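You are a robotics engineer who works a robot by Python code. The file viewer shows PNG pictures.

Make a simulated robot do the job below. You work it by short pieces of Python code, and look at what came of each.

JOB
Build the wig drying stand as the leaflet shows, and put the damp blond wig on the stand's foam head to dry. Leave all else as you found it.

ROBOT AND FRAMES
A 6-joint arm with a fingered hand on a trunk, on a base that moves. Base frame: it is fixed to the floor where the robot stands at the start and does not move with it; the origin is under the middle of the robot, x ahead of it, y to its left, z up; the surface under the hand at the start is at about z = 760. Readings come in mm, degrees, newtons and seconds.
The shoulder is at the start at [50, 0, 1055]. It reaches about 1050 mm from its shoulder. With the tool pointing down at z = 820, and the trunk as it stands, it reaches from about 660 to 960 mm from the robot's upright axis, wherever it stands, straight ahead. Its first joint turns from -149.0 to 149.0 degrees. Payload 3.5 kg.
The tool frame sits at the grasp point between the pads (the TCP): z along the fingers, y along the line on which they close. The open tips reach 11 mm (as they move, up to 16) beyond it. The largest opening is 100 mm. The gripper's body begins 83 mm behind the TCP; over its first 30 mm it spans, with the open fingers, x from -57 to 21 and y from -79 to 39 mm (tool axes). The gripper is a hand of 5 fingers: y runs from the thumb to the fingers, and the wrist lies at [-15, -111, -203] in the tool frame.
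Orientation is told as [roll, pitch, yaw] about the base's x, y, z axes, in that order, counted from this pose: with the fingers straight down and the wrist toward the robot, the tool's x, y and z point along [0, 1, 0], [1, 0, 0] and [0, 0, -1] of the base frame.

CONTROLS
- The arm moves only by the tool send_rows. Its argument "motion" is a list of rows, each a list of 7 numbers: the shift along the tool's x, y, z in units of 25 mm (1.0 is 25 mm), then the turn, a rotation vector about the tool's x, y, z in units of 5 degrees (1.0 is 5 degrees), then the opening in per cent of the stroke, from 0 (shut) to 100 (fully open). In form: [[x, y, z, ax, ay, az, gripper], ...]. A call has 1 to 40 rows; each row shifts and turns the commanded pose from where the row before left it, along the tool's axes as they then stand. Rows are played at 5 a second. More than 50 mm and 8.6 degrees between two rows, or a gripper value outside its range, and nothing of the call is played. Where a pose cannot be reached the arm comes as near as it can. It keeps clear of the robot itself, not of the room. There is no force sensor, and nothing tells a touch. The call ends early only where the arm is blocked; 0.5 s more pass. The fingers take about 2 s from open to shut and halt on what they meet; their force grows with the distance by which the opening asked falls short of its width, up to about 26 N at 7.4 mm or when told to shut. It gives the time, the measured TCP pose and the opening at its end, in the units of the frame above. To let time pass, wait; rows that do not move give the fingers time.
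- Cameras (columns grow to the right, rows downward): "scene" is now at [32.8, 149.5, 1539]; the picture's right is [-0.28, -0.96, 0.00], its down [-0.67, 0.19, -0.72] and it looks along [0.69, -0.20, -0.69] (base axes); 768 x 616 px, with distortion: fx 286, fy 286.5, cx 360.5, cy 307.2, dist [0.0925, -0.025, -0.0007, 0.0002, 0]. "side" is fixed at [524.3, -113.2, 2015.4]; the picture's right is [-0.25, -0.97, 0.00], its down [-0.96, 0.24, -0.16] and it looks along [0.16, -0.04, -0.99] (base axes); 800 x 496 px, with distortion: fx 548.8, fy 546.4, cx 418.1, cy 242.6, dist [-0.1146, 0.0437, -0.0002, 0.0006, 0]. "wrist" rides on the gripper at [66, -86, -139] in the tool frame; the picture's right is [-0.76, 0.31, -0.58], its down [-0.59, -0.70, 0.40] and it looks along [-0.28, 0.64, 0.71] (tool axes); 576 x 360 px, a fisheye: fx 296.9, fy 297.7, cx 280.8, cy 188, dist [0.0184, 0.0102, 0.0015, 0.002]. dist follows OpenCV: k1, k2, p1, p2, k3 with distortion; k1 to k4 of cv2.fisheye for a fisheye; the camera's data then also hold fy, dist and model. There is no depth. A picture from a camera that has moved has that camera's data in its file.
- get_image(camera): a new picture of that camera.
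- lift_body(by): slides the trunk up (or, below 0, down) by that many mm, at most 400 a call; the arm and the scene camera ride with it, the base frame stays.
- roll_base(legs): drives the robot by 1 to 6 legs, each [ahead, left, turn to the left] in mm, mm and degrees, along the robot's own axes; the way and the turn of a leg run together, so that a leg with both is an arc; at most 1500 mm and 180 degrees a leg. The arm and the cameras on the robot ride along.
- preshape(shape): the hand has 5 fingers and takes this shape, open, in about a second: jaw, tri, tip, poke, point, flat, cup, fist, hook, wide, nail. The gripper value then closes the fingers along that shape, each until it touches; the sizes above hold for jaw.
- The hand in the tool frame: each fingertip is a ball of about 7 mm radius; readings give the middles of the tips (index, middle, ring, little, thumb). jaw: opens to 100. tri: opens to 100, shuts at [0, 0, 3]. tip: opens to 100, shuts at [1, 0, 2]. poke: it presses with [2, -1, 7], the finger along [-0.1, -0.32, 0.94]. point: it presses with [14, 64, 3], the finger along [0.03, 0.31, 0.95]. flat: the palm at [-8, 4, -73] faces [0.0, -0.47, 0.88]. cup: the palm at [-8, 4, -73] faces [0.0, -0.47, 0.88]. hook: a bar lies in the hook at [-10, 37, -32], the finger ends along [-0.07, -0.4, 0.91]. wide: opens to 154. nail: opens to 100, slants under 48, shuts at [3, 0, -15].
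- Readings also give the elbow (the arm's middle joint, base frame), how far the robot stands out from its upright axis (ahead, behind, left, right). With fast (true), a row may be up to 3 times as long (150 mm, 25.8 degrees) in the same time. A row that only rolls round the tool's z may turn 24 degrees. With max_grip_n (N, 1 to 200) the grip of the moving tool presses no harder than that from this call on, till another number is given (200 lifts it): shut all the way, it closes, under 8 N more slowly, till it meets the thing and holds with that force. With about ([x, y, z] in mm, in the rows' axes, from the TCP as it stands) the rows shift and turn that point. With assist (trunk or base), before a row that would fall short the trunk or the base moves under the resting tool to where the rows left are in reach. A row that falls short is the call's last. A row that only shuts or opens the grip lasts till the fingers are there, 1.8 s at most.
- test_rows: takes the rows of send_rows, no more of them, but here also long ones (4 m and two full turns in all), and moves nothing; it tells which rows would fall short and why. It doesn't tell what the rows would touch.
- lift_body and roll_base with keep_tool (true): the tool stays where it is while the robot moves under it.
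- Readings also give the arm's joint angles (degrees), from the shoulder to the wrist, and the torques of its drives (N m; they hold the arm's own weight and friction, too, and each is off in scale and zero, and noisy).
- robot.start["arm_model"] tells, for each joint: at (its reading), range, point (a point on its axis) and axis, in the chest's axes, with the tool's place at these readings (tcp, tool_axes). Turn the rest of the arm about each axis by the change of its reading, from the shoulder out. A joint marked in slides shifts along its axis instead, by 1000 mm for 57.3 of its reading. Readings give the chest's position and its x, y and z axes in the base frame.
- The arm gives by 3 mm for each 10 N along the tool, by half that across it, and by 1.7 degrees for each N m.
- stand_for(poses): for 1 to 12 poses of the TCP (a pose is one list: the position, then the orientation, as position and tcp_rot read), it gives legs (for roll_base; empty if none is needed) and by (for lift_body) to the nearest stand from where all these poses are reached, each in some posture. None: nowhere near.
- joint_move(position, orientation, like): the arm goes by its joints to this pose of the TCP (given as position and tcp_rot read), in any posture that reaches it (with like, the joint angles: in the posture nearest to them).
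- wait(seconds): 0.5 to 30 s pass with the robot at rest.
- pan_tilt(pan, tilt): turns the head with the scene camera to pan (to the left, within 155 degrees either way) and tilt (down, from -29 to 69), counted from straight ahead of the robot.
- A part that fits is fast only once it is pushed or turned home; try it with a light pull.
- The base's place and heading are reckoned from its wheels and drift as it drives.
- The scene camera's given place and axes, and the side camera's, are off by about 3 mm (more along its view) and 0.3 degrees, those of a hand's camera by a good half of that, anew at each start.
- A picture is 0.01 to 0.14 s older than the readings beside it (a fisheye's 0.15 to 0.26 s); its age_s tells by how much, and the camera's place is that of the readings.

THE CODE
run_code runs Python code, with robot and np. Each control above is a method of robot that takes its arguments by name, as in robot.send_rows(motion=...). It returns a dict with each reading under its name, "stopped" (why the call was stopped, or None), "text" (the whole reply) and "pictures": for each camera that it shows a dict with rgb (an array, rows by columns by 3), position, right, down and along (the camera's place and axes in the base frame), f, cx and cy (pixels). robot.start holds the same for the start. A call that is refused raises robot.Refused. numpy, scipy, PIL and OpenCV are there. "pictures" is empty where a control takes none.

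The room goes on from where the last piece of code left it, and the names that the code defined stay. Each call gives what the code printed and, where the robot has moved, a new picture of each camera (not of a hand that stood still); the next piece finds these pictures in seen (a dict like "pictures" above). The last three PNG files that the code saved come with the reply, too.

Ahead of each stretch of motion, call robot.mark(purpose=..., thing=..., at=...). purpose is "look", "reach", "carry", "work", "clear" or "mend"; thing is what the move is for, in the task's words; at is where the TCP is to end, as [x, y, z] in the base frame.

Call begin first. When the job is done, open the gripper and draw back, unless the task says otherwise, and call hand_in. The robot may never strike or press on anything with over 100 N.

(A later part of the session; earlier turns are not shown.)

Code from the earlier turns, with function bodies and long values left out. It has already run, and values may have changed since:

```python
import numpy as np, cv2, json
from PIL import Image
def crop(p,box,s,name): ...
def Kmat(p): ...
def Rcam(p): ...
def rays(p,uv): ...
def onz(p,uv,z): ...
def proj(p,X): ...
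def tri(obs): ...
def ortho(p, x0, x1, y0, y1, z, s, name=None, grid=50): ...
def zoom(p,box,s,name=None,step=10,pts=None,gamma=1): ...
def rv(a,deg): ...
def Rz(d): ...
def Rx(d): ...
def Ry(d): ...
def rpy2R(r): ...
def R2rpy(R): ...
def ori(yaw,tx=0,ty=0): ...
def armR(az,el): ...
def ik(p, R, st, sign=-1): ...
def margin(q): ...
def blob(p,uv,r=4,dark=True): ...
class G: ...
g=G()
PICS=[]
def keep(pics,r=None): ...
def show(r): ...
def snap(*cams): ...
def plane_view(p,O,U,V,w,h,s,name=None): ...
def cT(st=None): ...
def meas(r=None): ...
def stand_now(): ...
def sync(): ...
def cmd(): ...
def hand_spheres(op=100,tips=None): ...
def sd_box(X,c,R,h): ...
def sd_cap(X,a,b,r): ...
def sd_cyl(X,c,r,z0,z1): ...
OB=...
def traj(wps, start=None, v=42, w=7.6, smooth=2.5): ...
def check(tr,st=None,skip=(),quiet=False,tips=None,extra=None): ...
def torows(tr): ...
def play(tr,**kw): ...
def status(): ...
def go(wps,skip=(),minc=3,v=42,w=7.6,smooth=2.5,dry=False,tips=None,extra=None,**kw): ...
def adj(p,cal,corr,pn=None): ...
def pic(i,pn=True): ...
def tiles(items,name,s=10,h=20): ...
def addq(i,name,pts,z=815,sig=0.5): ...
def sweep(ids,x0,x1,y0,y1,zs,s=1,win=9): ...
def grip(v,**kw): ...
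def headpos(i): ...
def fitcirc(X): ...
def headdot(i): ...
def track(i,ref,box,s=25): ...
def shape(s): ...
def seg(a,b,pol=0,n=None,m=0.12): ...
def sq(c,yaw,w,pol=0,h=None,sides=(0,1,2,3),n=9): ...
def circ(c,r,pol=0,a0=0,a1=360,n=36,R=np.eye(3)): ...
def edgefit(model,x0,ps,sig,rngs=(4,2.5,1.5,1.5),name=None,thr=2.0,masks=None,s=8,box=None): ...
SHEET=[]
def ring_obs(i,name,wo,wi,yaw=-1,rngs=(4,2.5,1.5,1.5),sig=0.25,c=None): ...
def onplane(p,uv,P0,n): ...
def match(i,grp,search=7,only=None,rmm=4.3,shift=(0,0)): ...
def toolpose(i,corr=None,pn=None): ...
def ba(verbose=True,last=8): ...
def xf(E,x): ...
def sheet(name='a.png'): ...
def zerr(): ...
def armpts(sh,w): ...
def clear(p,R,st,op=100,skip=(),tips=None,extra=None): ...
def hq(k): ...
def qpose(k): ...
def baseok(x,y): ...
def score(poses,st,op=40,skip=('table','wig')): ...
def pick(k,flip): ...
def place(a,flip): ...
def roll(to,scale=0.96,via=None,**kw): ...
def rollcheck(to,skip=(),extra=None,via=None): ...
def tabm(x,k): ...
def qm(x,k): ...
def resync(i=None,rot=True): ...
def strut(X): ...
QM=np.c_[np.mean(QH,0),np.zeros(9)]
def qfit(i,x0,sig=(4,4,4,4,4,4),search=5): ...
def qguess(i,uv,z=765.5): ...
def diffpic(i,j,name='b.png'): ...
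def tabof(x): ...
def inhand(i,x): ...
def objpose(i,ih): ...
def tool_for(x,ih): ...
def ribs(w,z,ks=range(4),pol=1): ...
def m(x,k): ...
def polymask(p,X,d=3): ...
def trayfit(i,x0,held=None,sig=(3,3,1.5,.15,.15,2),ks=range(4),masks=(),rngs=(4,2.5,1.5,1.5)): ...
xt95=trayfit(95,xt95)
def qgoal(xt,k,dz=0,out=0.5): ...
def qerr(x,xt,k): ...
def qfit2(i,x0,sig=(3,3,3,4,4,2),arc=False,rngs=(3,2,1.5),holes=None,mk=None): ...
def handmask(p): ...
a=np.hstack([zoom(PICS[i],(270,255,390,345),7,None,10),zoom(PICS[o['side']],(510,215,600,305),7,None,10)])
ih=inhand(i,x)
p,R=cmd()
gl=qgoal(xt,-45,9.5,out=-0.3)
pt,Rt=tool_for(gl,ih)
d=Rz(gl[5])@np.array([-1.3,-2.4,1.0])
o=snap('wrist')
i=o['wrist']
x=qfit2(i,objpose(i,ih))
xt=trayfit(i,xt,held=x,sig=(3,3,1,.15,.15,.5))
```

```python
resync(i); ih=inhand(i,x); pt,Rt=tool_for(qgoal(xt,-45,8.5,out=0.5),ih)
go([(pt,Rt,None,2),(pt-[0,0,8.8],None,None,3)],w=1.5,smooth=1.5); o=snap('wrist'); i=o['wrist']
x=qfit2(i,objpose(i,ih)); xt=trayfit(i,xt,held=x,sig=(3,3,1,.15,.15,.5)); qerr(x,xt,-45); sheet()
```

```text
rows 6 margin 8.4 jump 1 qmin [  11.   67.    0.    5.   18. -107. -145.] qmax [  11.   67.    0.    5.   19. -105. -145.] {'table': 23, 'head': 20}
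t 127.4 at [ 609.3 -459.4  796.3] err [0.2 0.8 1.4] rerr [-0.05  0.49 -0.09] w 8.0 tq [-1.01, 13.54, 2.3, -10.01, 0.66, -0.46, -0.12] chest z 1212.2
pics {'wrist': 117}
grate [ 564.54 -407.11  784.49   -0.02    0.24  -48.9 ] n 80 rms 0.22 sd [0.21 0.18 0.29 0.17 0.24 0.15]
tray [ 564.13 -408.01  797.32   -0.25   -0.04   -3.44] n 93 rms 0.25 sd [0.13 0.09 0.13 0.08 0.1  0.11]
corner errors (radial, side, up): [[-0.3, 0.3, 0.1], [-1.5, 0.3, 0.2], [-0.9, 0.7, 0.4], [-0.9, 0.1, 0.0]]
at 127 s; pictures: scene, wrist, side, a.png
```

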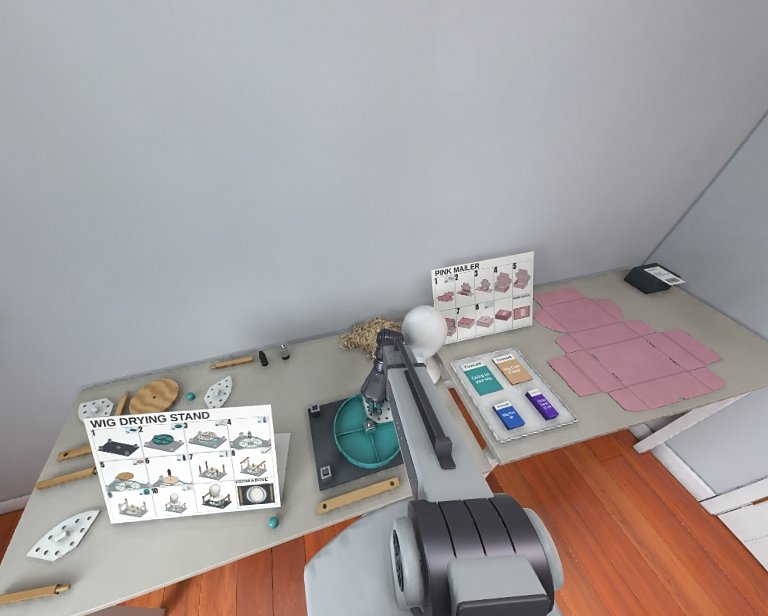

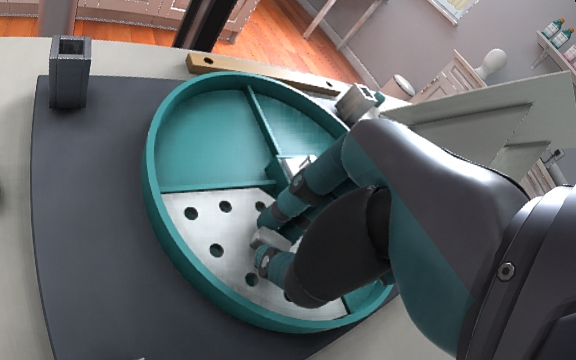

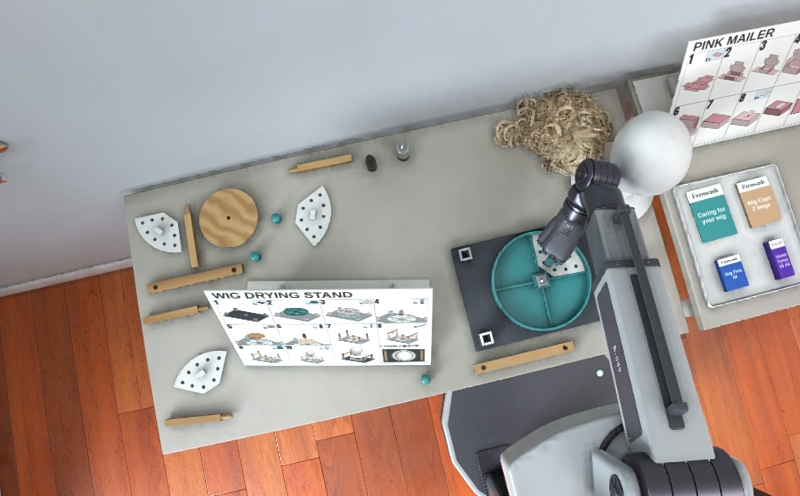

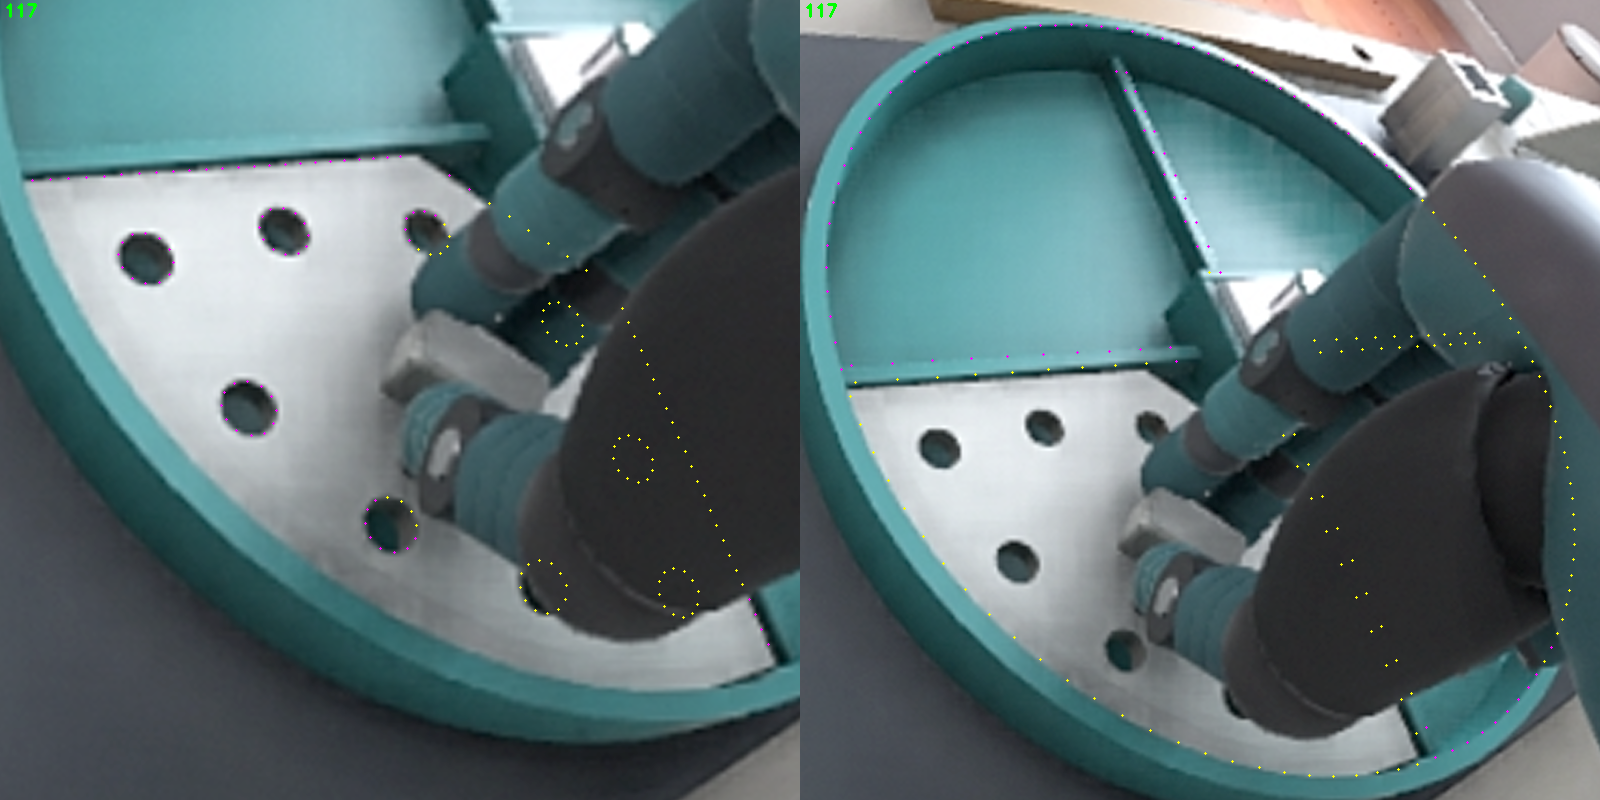

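```python
p,R=cmd()
go([(p-[0,0,2],None,None,2),(p+[0,0,0.5],None,None,2)],smooth=1)
robot.mark(purpose='clear',thing='first grate',at=[620,-440,870])
grip(28)
go([(p+[0,0,30],None,None,15),((660,-400,880),ori(125),None,32)]); o=snap()
ring_obs(112,'FR',26.5,17); ring_obs(117,'FR',26.5,17); ring_obs(105,'BL',26.5,17); ring_obs(108,'BL',26.5,17); ba(False); SHEET.clear()
print(stand_now()); g.shape='tip'
c,a=qpose('q2'); t=c+Rz(a)@[65.7,0,0]
for st in (stand_now(),[190,-400,0,1212]):
  for tx in (0,-5,-10):
    print(tx,[(ty,*np.round(score([((t[0],t[1],z),ori(a+180,tx,ty)) for z in (778,830)],st,30)).tolist()) for ty in (15,20,25,30,35)])
g.shape='tri'
```

```text
rows 4 margin 10.3 jump 0 qmin [  11.   67.    0.    5.   19. -105. -145.] qmax [  11.   67.    0.    5.   19. -105. -145.] {'table': 21, 'head': 20}
t 128.3 at [ 609.6 -459.6  796.5] err [0.5 0.6 1.1] rerr [-0.05  0.49 -0.09] w 8.7 tq [-0.65, 13.57, 2.29, -10.68, 0.75, -0.94, -0.04] chest z 1212.0
t 130.0 at [ 609.  -458.4  798. ] err [-0.1  1.8  2.6] rerr [-0.04  0.49 -0.19] w 30.6 tq [-0.18, 12.18, 2.35, -9.17, 0.05, -0.35, -0.09] chest z 1212.2
  tips [[8.8, 21.6, 4.1], [-9.1, 21.7, 4.7], [-23.5, -17.3, -41.9], [-33.0, -15.6, -48.6], [-0.1, -25.1, 2.7]]
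rows 8 margin 8.5 jump 3 qmin [   6.   67.    0.    4.   19. -106. -145.] qmax [  11.   76.    0.    5.   27. -102. -133.] {'table': 25, 'head': 20}
t 132.1 at [ 662.5 -398.2  880.6] err [2.5 1.8 0.6] rerr [ 0.07  0.42 -0.18] w 26.0 tq [-0.83, 14.39, 2.33, -6.51, 0.77, -0.65, -0.07] chest z 1212.1
pics {'wrist': 118, 'side': 119, 'scene': 120}
FR 112 [ 464.87 -559.8    -0.72   26.16   16.86] n 55 rms 0.26
FR 117 [ 464.61 -560.51   -0.29   26.39   16.28] n 64 rms 0.40
BL 105 [ 660.99 -253.4    -1.03   26.96   16.74] n 63 rms 0.20
BL 108 [ 660.72 -254.01   -1.19   27.02   16.64] n 63 rms 0.23
wrist cal [-0.01 -0.15  0.21  1.16  1.4  -2.73] stand 2 [ 1.97 11.35 -0.43]
[np.float64(158.59046433160233), np.float64(-416.32898175307616), np.float64(-0.9265623971200458), np.float64(1212.1)]
0 [(15, 9.0, 10.0), (20, 5.0, 18.0), (25, 0.0, 0.0), (30, -4.0, 0.0), (35, -8.0, 0.0)]
-5 [(15, 12.0, 17.0), (20, 7.0, 24.0), (25, 3.0, 30.0), (30, -2.0, 0.0), (35, -6.0, 0.0)]
-10 [(15, 14.0, 23.0), (20, 9.0, 30.0), (25, 4.0, 24.0), (30, -0.0, 0.0), (35, -5.0, 0.0)]
0 [(15, 20.0, 9.0), (20, 16.0, 16.0), (25, 12.0, 23.0), (30, 7.0, 30.0), (35, 3.0, 23.0)]
-5 [(15, 23.0, 17.0), (20, 18.0, 24.0), (25, 14.0, 30.0), (30, 9.0, 23.0), (35, 5.0, 12.0)]
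-10 [(15, 25.0, 22.0), (20, 20.0, 28.0), (25, 16.0, 24.0), (30, 11.0, 13.0), (35, 6.0, 1.0)]
at 132 s; pictures: scene, wrist, side
```

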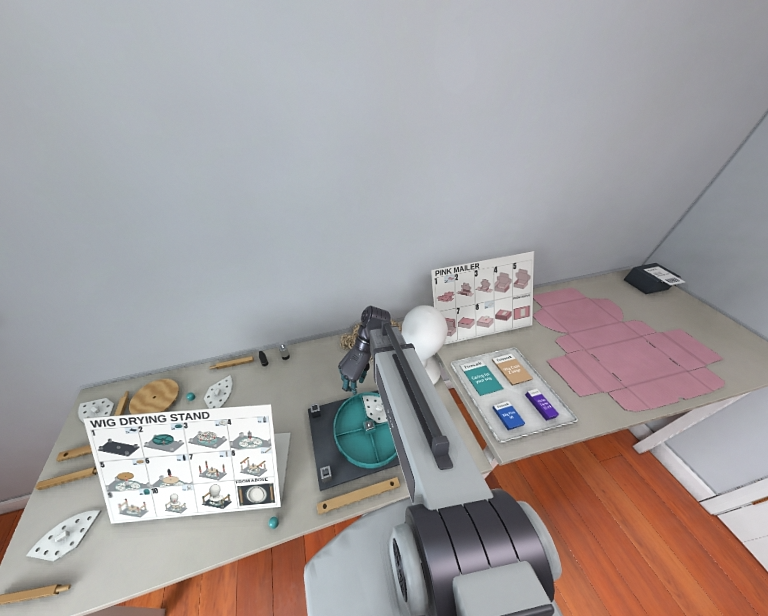

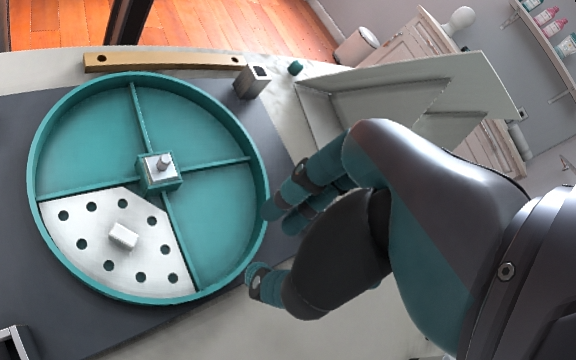

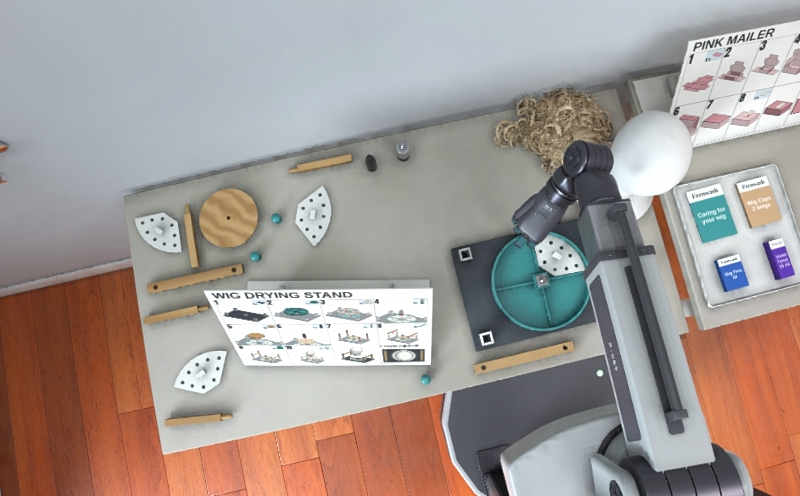

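```python
robot.mark(purpose='reach',thing='second grate',at=[t[0],t[1],778])
shape('tip'); resync()
R2=ori(a+180,-5,20)
go([((790,-190,900),ori(90,-3,10),50),((t[0]-3,t[1]-12,850),R2,32)],minc=15); o=snap('wrist','side'); print(g.last['fingertips'])
match(o['wrist'],'q2',7); match(o['wrist'],'dh',7,rmm=3.5); ba(False); print(g.pn[o['wrist']])
c,a=qpose('q2'); x=qfit(o['wrist'],[c[0],c[1],765.5,0,0,a],(4,4,1,.2,.2,3)); sheet()
```

```text
tip 99.1 [[1.6, 55.1, 0.0], [-9.2, -9.8, -28.2], [-24.0, -17.3, -40.9], [-33.0, -15.6, -48.6], [-0.3, -57.4, 4.0]]
t 133.0 at [ 663.5 -398.1  880.7] err [2.8 2.2 0.7] rerr [ 0.13  0.34 -0.18] w 99.1 tq [-0.51, 14.46, 2.36, -6.89, 0.68, -0.63, -0.07] chest z 1212.1
rows 15 margin 13.4 jump 8 qmin [ -26.   76.    0.    4.   28. -102. -130.] qmax [  5.  79.   0.  16.  48. -63. -56.] {'leaflet': 40}
t 136.5 at [839.   44.4 848.8] err [-3.  -2.9 -1.2] rerr [-0.06  0.13 -0.03] w 28.8 tq [-0.16, 21.03, 2.26, -5.89, 1.02, 0.1, -0.13] chest z 1213.3
pics {'wrist': 121, 'side': 122}
[[0.8, 21.9, 4.3], [-9.0, -11.1, -31.6], [-24.0, -17.3, -40.9], [-33.0, -15.6, -48.6], [0.3, -23.8, 3.3]]
match 121 q2 4 of 9 [ 5.8  1.5 -0.5]
match 121 dh 1 of 1 [ 0.7  2.5 -1. ]
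wrist cal [-0.03 -0.19  0.23  1.35  1.66 -2.59] stand 2 [ 0.79 10.26 -0.35]
[-0.07  0.03  0.08 -0.34 -0.24 -0.63]
grate [ 868.02  119.69  766.7    -0.15   -0.01 -110.95] tab [844.53  58.34 766.71] n 94 rms 0.27 sd [0.15 0.16 0.31 0.23 0.18 0.14]
at 136 s; pictures: scene, wrist, side, a.png
```

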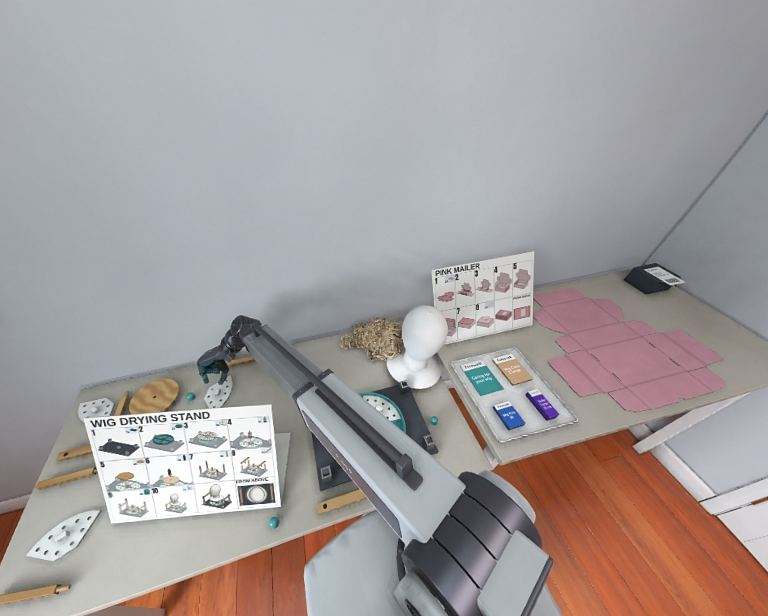

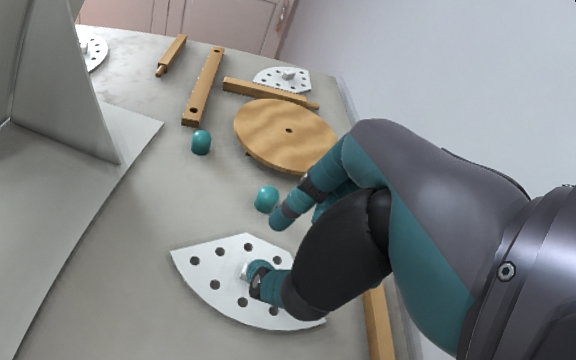

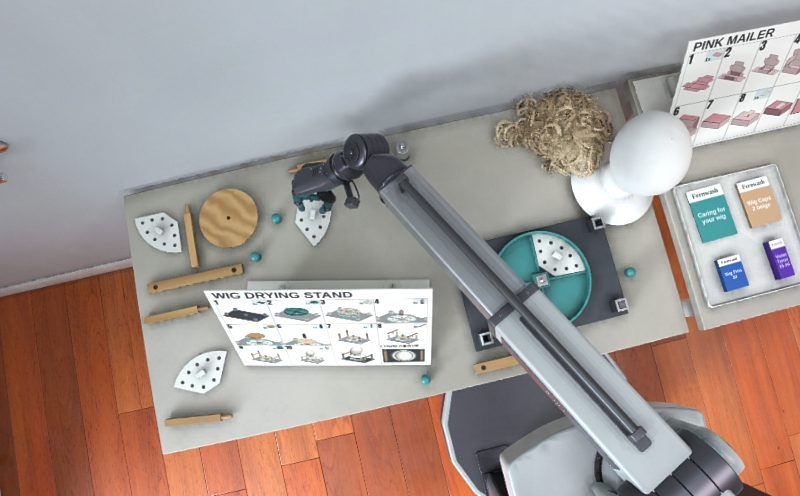

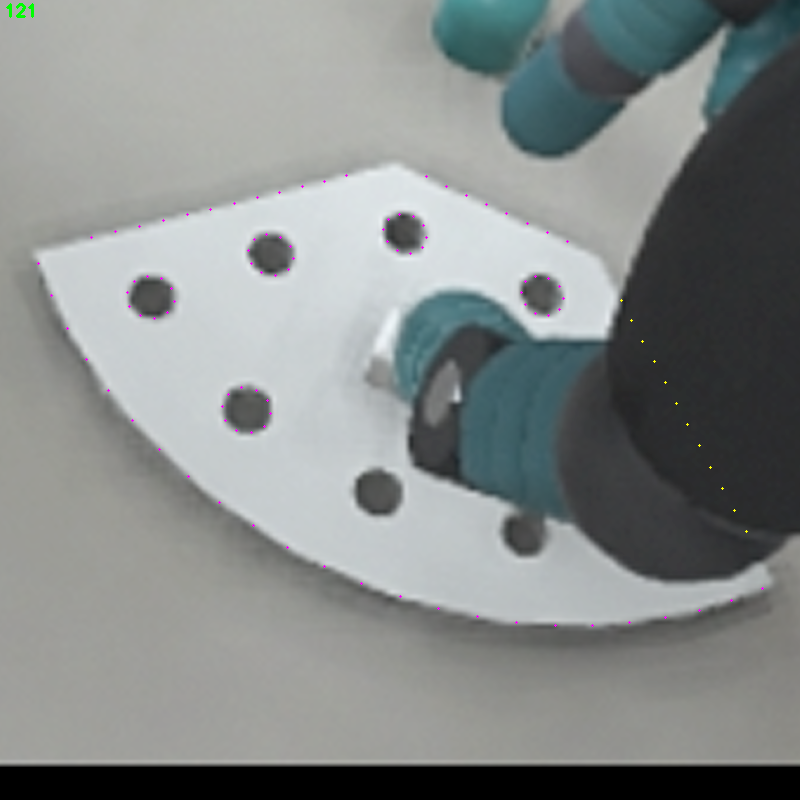

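```python
def grasp_tab(i,x,R,h=9.7,op=26,minc=3):
    resync(i); t=tabof(x); pt=t+[0,0,h]-R@np.array([0.5,0,3.3])
    go([(pt+[0,0,18],R,op,20),(pt,None,None,7)],minc=minc,skip=('table',)); o=snap('wrist'); i=o['wrist']
    x=qfit2(i,x,(3,3,1.5,.3,.3,2),arc=True,rngs=(5,3,2,1.5)); p,Rr=toolpose(i); rel=Rr.T@(tabof(x)+[0,0,h]-p)-[0.5,0,3.3]; print('pinch point off by',rel)
    if np.abs(rel).max()>3 or g.fit['n']<50: sheet(); raise RuntimeError('check')
    grip(0); o=snap('wrist'); i=o['wrist']; x=qfit2(i,x,(2,2,1.5,2,2,3),arc=True); sheet(); return x,inhand(i,x)
x,ih=grasp_tab(121,x,ori(x[5]+180,-5,20),minc=12)
```

```text
rows 8 margin 7.6 jump 1 qmin [-27.  71.   0.  16.  48. -63. -59.] qmax [-26.  75.   0.  18.  49. -59. -56.] {'leaflet': 25, 'spike': 44}
t 138.3 at [848.7  59.3 781.4] err [2.8 1.7 2.1] rerr [-0.09  0.04 -0.1 ] w 26.3 tq [-0.33, 21.64, 2.27, -9.46, 0.83, 0.05, -0.1] chest z 1213.3
pics {'wrist': 123}
grate [ 869.26  117.54  765.26   -0.07    0.07 -110.69] n 113 rms 0.27 sd [0.11 0.1  0.18 0.18 0.18 0.11]
pinch point off by [-1.35 -4.45  2.96]
Traceback (most recent call last):
  File "code67", line 8, in <module>
    x,ih=grasp_tab(121,x,ori(x[5]+180,-5,20),minc=12)
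         ~~~~~~~~~^^^^^^^^^^^^^^^^^^^^^^^^^^^^^^^^^^^
  File "code67", line 6, in grasp_tab
    if np.abs(rel).max()>3 or g.fit['n']<50: sheet(); raise RuntimeError('check')
                                                      ^^^^^^^^^^^^^^^^^^^^^^^^^^^
RuntimeError: check
at 138 s; pictures: scene, wrist, side, a.png
```

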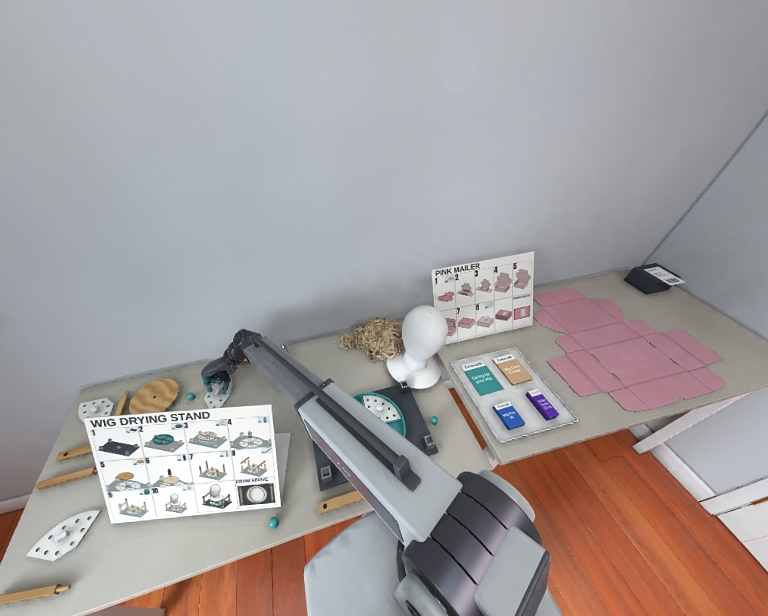

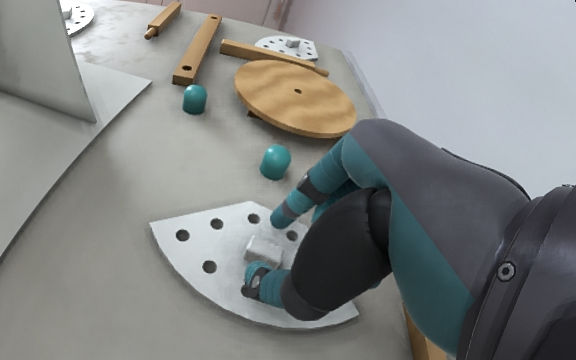

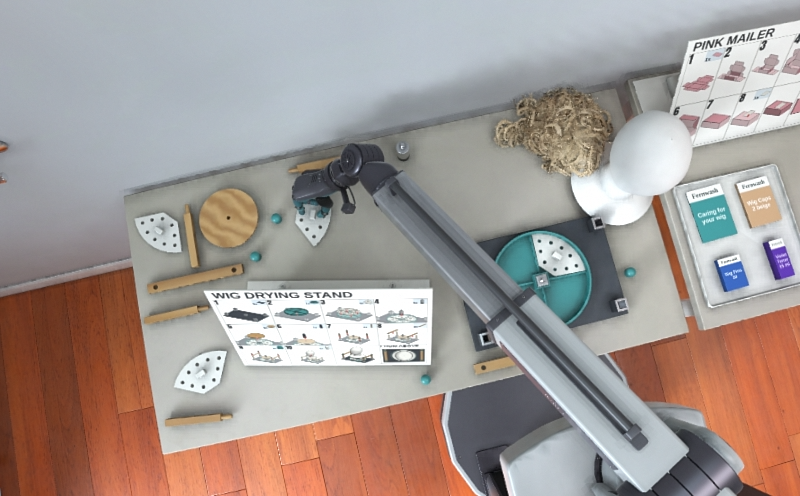

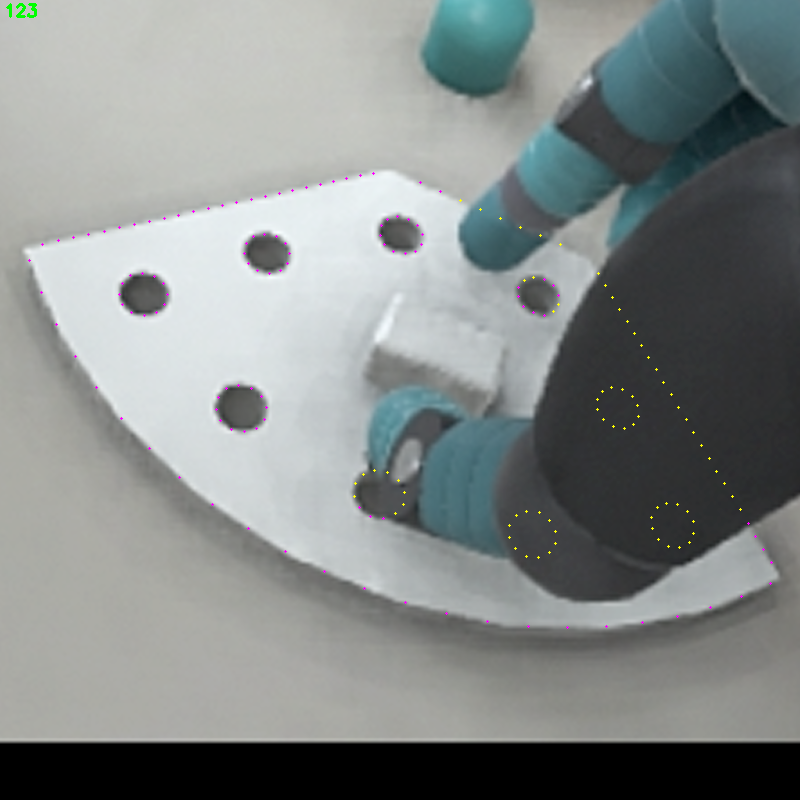

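```python
import inspect
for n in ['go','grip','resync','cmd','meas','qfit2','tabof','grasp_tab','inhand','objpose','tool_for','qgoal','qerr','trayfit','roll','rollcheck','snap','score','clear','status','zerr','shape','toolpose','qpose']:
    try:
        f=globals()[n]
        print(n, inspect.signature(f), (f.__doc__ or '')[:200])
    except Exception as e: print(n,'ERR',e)
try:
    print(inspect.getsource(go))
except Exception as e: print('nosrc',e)
print(len(PICS)); print(OB.keys()); print(g.stand, g.corr)
status()
```

```text
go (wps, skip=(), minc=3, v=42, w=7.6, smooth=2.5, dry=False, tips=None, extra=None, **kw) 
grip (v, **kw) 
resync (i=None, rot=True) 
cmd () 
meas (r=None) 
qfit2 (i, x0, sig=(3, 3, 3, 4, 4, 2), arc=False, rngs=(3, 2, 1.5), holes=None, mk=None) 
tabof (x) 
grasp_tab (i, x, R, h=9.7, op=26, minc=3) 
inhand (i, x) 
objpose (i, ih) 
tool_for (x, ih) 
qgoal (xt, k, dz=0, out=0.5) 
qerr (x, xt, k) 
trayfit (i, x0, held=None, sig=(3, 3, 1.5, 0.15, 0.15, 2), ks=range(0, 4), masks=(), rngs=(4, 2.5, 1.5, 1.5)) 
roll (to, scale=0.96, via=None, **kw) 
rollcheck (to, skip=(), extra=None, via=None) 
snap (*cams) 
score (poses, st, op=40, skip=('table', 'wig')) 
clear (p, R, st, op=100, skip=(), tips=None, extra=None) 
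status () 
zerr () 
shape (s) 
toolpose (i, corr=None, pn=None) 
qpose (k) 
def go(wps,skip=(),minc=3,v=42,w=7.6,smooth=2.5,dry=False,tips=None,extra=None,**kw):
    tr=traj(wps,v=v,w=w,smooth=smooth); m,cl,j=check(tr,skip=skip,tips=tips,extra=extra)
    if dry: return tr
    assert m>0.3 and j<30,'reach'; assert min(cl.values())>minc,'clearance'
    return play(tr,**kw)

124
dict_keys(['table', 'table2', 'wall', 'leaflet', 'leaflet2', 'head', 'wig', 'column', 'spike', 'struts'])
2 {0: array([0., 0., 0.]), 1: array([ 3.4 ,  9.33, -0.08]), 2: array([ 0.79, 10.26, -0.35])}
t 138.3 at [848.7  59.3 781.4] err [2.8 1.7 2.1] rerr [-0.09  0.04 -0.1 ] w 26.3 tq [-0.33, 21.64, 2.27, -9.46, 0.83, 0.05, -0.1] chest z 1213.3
at 138 s; pictures: none, as the robot has not moved
```

```python
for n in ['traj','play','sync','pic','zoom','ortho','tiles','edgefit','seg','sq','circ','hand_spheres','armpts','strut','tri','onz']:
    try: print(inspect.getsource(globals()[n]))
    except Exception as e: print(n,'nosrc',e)
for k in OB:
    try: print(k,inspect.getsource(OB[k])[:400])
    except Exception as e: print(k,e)
o=snap()
for c,i in o.items(): Image.fromarray(PICS[i]['rgb']).resize((PICS[i]['rgb'].shape[1]*2,PICS[i]['rgb'].shape[0]*2),Image.BICUBIC).save(c+'.png')
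```

```text
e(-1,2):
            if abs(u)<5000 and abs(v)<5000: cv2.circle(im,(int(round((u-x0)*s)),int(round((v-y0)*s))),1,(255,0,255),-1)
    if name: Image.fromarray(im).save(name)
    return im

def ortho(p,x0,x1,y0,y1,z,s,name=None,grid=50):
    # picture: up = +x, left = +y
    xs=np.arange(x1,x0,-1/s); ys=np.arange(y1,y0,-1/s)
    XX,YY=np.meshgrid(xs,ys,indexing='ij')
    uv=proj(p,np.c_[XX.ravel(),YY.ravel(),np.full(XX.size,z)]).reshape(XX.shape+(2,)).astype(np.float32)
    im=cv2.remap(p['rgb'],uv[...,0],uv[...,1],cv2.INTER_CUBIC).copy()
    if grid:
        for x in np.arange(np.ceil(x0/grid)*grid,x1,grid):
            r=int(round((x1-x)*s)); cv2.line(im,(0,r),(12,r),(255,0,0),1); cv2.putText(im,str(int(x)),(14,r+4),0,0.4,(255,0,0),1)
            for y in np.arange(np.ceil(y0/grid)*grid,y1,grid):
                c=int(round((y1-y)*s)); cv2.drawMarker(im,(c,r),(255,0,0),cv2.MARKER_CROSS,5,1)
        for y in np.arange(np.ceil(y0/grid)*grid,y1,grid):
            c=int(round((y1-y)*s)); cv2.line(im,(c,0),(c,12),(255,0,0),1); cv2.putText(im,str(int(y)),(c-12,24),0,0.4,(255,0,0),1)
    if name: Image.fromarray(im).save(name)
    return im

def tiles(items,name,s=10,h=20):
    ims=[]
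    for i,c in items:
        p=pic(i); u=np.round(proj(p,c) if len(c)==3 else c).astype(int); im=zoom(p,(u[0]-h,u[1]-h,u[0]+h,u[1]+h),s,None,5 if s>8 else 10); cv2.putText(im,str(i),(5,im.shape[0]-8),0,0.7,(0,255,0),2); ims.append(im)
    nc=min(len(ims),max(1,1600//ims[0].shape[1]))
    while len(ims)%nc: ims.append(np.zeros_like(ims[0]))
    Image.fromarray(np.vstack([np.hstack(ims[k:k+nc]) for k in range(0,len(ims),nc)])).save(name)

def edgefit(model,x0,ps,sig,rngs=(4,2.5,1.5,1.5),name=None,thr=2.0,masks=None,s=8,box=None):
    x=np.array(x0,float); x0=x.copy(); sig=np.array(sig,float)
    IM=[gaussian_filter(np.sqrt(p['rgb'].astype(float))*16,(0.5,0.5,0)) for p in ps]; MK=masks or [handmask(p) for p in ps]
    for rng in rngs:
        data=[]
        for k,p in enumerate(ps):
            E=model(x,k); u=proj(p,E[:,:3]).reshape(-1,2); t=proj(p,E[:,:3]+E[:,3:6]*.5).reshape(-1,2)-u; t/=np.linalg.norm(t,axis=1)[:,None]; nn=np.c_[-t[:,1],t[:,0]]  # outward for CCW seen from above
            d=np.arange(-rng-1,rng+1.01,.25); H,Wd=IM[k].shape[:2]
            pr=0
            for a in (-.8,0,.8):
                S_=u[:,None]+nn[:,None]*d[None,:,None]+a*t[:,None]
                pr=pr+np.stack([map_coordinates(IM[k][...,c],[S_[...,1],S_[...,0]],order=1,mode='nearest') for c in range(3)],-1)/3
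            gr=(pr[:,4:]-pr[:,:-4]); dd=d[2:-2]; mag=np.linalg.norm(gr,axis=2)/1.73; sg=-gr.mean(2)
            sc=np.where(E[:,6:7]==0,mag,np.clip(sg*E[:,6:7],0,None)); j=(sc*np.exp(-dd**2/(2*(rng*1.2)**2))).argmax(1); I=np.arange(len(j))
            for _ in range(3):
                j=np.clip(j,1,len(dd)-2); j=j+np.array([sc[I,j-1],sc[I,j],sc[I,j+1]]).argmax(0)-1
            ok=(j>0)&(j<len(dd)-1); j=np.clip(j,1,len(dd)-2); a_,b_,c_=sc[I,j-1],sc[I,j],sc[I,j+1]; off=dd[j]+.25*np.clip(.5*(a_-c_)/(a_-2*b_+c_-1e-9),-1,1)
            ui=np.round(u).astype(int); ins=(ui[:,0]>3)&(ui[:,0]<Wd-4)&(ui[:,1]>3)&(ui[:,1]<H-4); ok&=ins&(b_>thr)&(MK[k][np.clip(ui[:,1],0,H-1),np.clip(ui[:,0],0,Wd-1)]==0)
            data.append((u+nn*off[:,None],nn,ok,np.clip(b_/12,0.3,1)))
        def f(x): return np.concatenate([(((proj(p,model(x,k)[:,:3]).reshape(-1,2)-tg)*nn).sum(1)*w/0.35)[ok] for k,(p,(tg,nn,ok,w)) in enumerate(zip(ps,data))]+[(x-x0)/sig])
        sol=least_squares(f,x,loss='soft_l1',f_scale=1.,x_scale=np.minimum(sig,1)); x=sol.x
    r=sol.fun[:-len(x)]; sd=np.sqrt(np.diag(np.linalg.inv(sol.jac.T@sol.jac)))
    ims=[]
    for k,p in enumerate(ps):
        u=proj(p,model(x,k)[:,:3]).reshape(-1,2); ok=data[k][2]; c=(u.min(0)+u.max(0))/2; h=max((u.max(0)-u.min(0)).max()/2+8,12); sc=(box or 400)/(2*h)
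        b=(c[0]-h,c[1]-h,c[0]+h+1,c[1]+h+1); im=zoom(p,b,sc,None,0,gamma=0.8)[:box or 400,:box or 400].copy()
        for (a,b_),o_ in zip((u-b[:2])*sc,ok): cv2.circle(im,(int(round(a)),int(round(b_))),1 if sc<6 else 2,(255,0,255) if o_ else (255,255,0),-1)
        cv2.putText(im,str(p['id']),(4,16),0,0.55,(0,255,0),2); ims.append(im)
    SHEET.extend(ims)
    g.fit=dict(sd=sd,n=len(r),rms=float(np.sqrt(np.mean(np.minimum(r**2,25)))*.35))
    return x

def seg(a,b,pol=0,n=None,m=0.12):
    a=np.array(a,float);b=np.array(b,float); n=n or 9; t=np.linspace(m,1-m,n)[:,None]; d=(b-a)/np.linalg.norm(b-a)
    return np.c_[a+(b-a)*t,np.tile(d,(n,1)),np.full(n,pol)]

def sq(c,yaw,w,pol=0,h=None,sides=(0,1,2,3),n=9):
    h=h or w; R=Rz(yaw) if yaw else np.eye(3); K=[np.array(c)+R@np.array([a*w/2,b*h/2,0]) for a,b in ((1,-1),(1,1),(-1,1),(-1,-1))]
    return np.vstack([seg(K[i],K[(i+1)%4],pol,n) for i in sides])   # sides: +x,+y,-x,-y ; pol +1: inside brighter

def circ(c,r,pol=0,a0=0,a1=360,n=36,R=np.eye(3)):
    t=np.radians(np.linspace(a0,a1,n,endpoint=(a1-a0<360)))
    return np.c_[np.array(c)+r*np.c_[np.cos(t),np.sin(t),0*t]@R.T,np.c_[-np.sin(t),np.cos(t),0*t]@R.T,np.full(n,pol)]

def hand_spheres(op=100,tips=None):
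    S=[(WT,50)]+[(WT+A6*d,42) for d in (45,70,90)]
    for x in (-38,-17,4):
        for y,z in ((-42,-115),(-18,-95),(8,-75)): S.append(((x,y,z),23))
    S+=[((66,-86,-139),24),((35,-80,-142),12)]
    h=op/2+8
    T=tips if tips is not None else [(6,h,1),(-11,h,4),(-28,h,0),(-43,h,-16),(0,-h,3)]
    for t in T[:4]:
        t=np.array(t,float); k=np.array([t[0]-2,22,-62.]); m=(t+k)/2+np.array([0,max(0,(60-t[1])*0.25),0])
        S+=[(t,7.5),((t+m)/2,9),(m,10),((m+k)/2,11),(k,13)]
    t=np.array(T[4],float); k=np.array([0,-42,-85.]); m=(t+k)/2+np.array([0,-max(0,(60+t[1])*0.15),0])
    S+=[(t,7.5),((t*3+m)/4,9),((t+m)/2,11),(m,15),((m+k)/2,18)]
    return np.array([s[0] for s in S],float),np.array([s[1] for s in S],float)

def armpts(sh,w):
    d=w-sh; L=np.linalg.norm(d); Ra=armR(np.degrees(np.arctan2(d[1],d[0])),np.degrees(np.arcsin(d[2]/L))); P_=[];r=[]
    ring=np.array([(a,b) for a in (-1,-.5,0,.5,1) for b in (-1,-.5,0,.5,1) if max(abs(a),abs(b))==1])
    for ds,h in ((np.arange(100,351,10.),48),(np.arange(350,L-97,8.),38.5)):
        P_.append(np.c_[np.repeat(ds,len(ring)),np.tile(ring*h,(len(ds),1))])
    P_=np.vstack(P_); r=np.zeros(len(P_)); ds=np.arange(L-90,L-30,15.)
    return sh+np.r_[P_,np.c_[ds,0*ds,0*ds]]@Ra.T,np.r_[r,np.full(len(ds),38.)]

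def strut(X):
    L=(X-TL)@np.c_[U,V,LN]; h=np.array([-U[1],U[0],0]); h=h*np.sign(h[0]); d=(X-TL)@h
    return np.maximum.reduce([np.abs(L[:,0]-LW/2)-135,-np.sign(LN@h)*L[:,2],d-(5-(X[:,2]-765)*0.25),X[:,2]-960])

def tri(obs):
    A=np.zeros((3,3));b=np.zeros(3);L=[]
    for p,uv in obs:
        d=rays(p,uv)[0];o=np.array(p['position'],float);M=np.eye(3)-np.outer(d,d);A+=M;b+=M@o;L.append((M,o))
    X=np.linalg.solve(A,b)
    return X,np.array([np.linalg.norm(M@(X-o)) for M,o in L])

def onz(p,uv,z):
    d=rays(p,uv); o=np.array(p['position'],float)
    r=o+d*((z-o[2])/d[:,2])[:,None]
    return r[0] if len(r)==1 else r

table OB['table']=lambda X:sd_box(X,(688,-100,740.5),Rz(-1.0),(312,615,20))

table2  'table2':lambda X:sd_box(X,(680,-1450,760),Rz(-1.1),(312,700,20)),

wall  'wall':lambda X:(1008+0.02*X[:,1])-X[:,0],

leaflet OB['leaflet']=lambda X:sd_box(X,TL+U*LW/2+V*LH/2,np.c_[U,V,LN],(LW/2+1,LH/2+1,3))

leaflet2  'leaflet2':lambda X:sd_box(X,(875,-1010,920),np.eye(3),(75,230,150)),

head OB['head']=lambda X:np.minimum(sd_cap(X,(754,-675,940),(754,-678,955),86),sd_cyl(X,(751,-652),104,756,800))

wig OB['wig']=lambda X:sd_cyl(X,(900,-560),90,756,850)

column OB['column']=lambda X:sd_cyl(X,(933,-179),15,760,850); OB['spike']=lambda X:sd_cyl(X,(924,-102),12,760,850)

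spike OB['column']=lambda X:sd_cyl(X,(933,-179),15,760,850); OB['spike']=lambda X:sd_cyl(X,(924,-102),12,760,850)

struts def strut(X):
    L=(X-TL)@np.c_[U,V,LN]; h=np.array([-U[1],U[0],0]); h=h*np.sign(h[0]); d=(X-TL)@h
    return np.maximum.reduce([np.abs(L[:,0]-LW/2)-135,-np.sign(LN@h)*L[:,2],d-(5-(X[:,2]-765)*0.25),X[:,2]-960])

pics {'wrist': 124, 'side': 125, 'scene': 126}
at 138 s; pictures: wrist.png, side.png, scene.png
```

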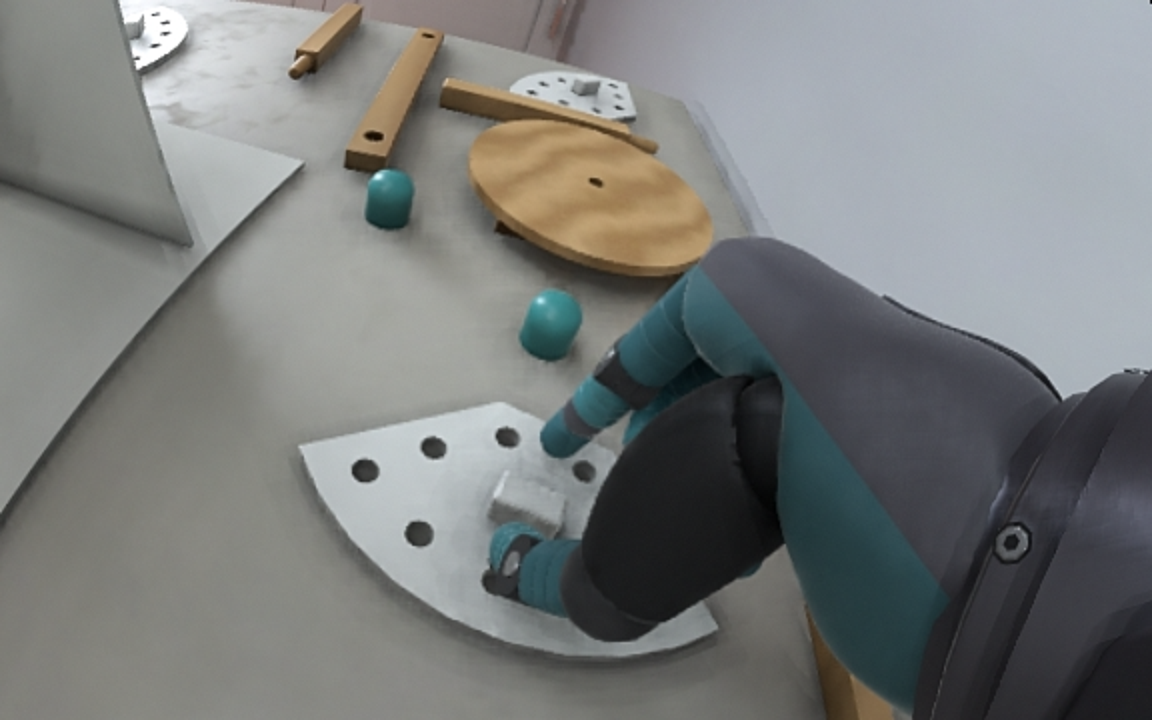

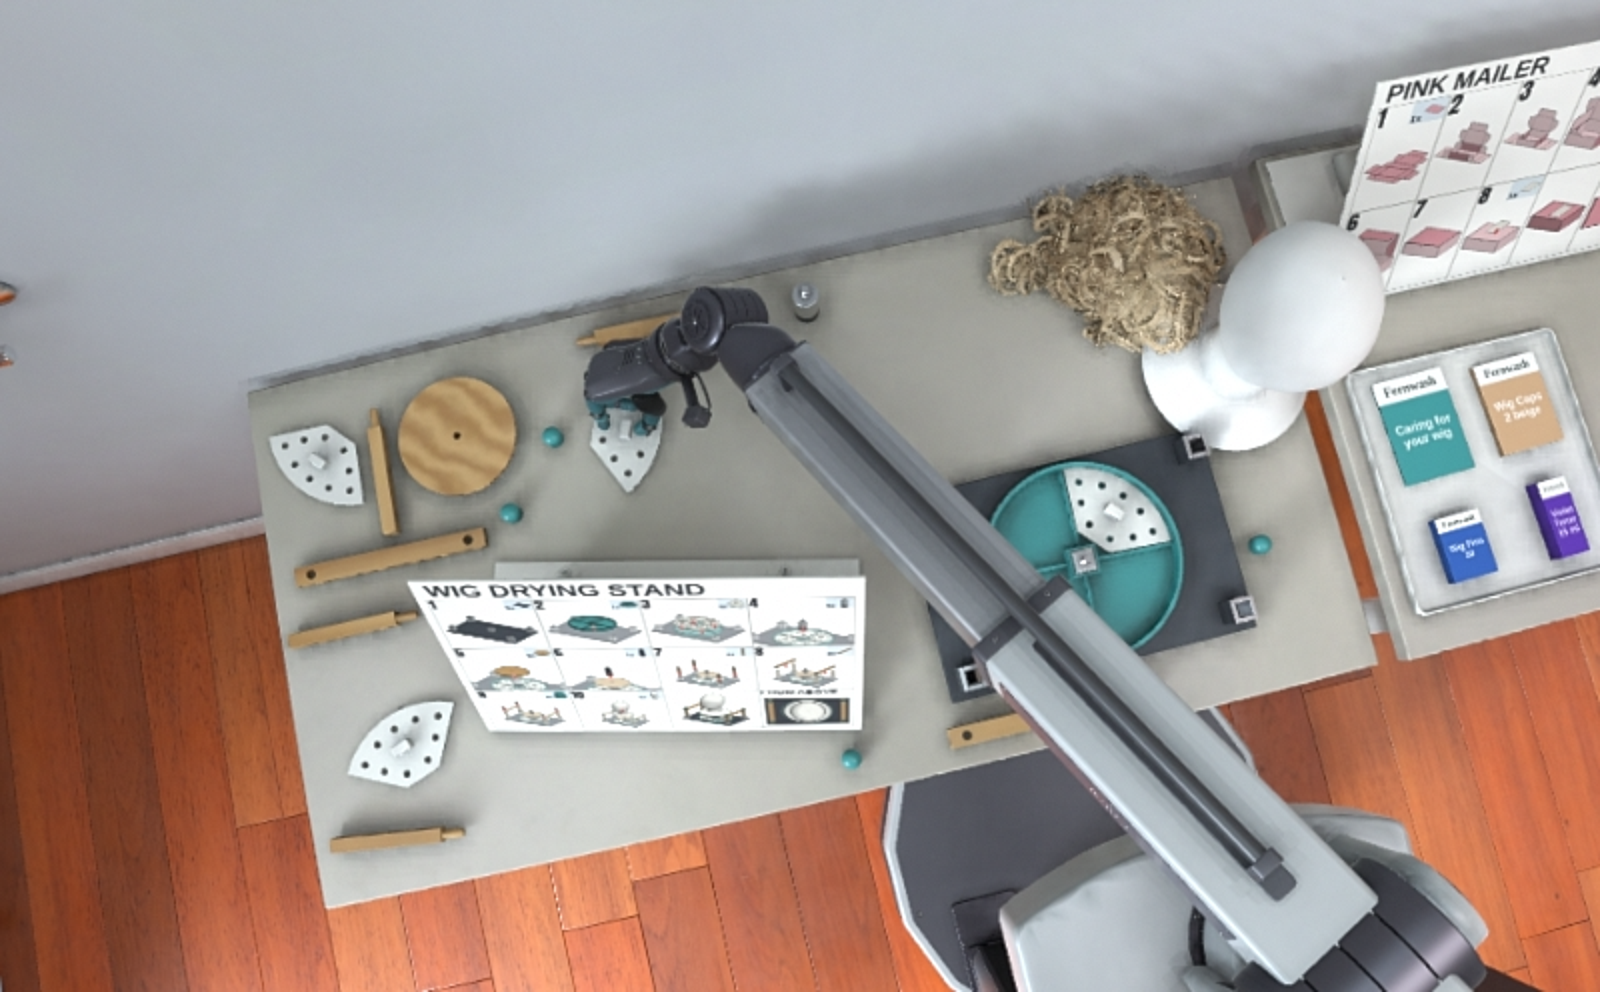

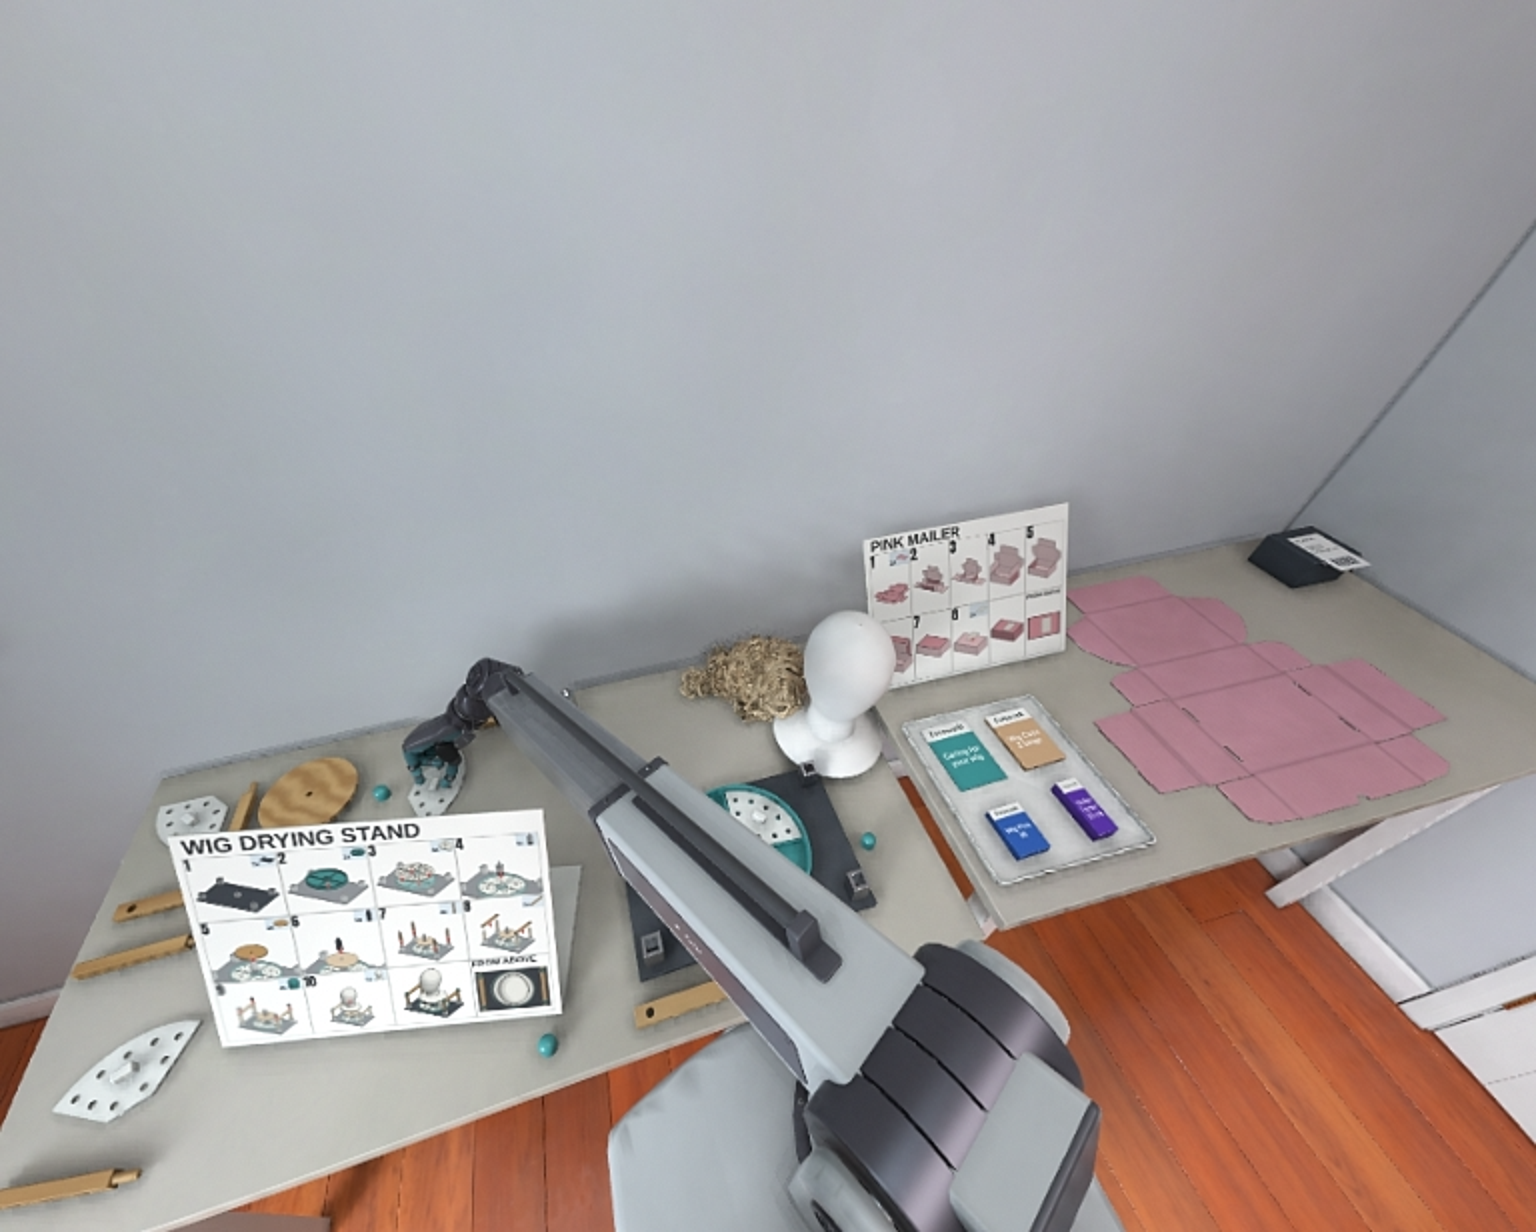

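```python
x=qfit2(124,[869.26,117.54,765.26,-0.07,0.07,-110.69],(3,3,1.5,.3,.3,2),arc=True,rngs=(5,3,2,1.5)); p,Rr=toolpose(124); rel=Rr.T@(tabof(x)+[0,0,9.7]-p)-[0.5,0,3.3]; print(rel, cmd()[0], p); sheet()
```

```text
grate [ 869.27  117.55  765.28   -0.05    0.1  -110.7 ] n 112 rms 0.27 sd [0.11 0.1  0.18 0.18 0.18 0.11]
[-1.35 -4.45  2.97] [845.93  57.53 779.33] [848.7   59.25 781.4 ]
at 138 s; pictures: a.png
```

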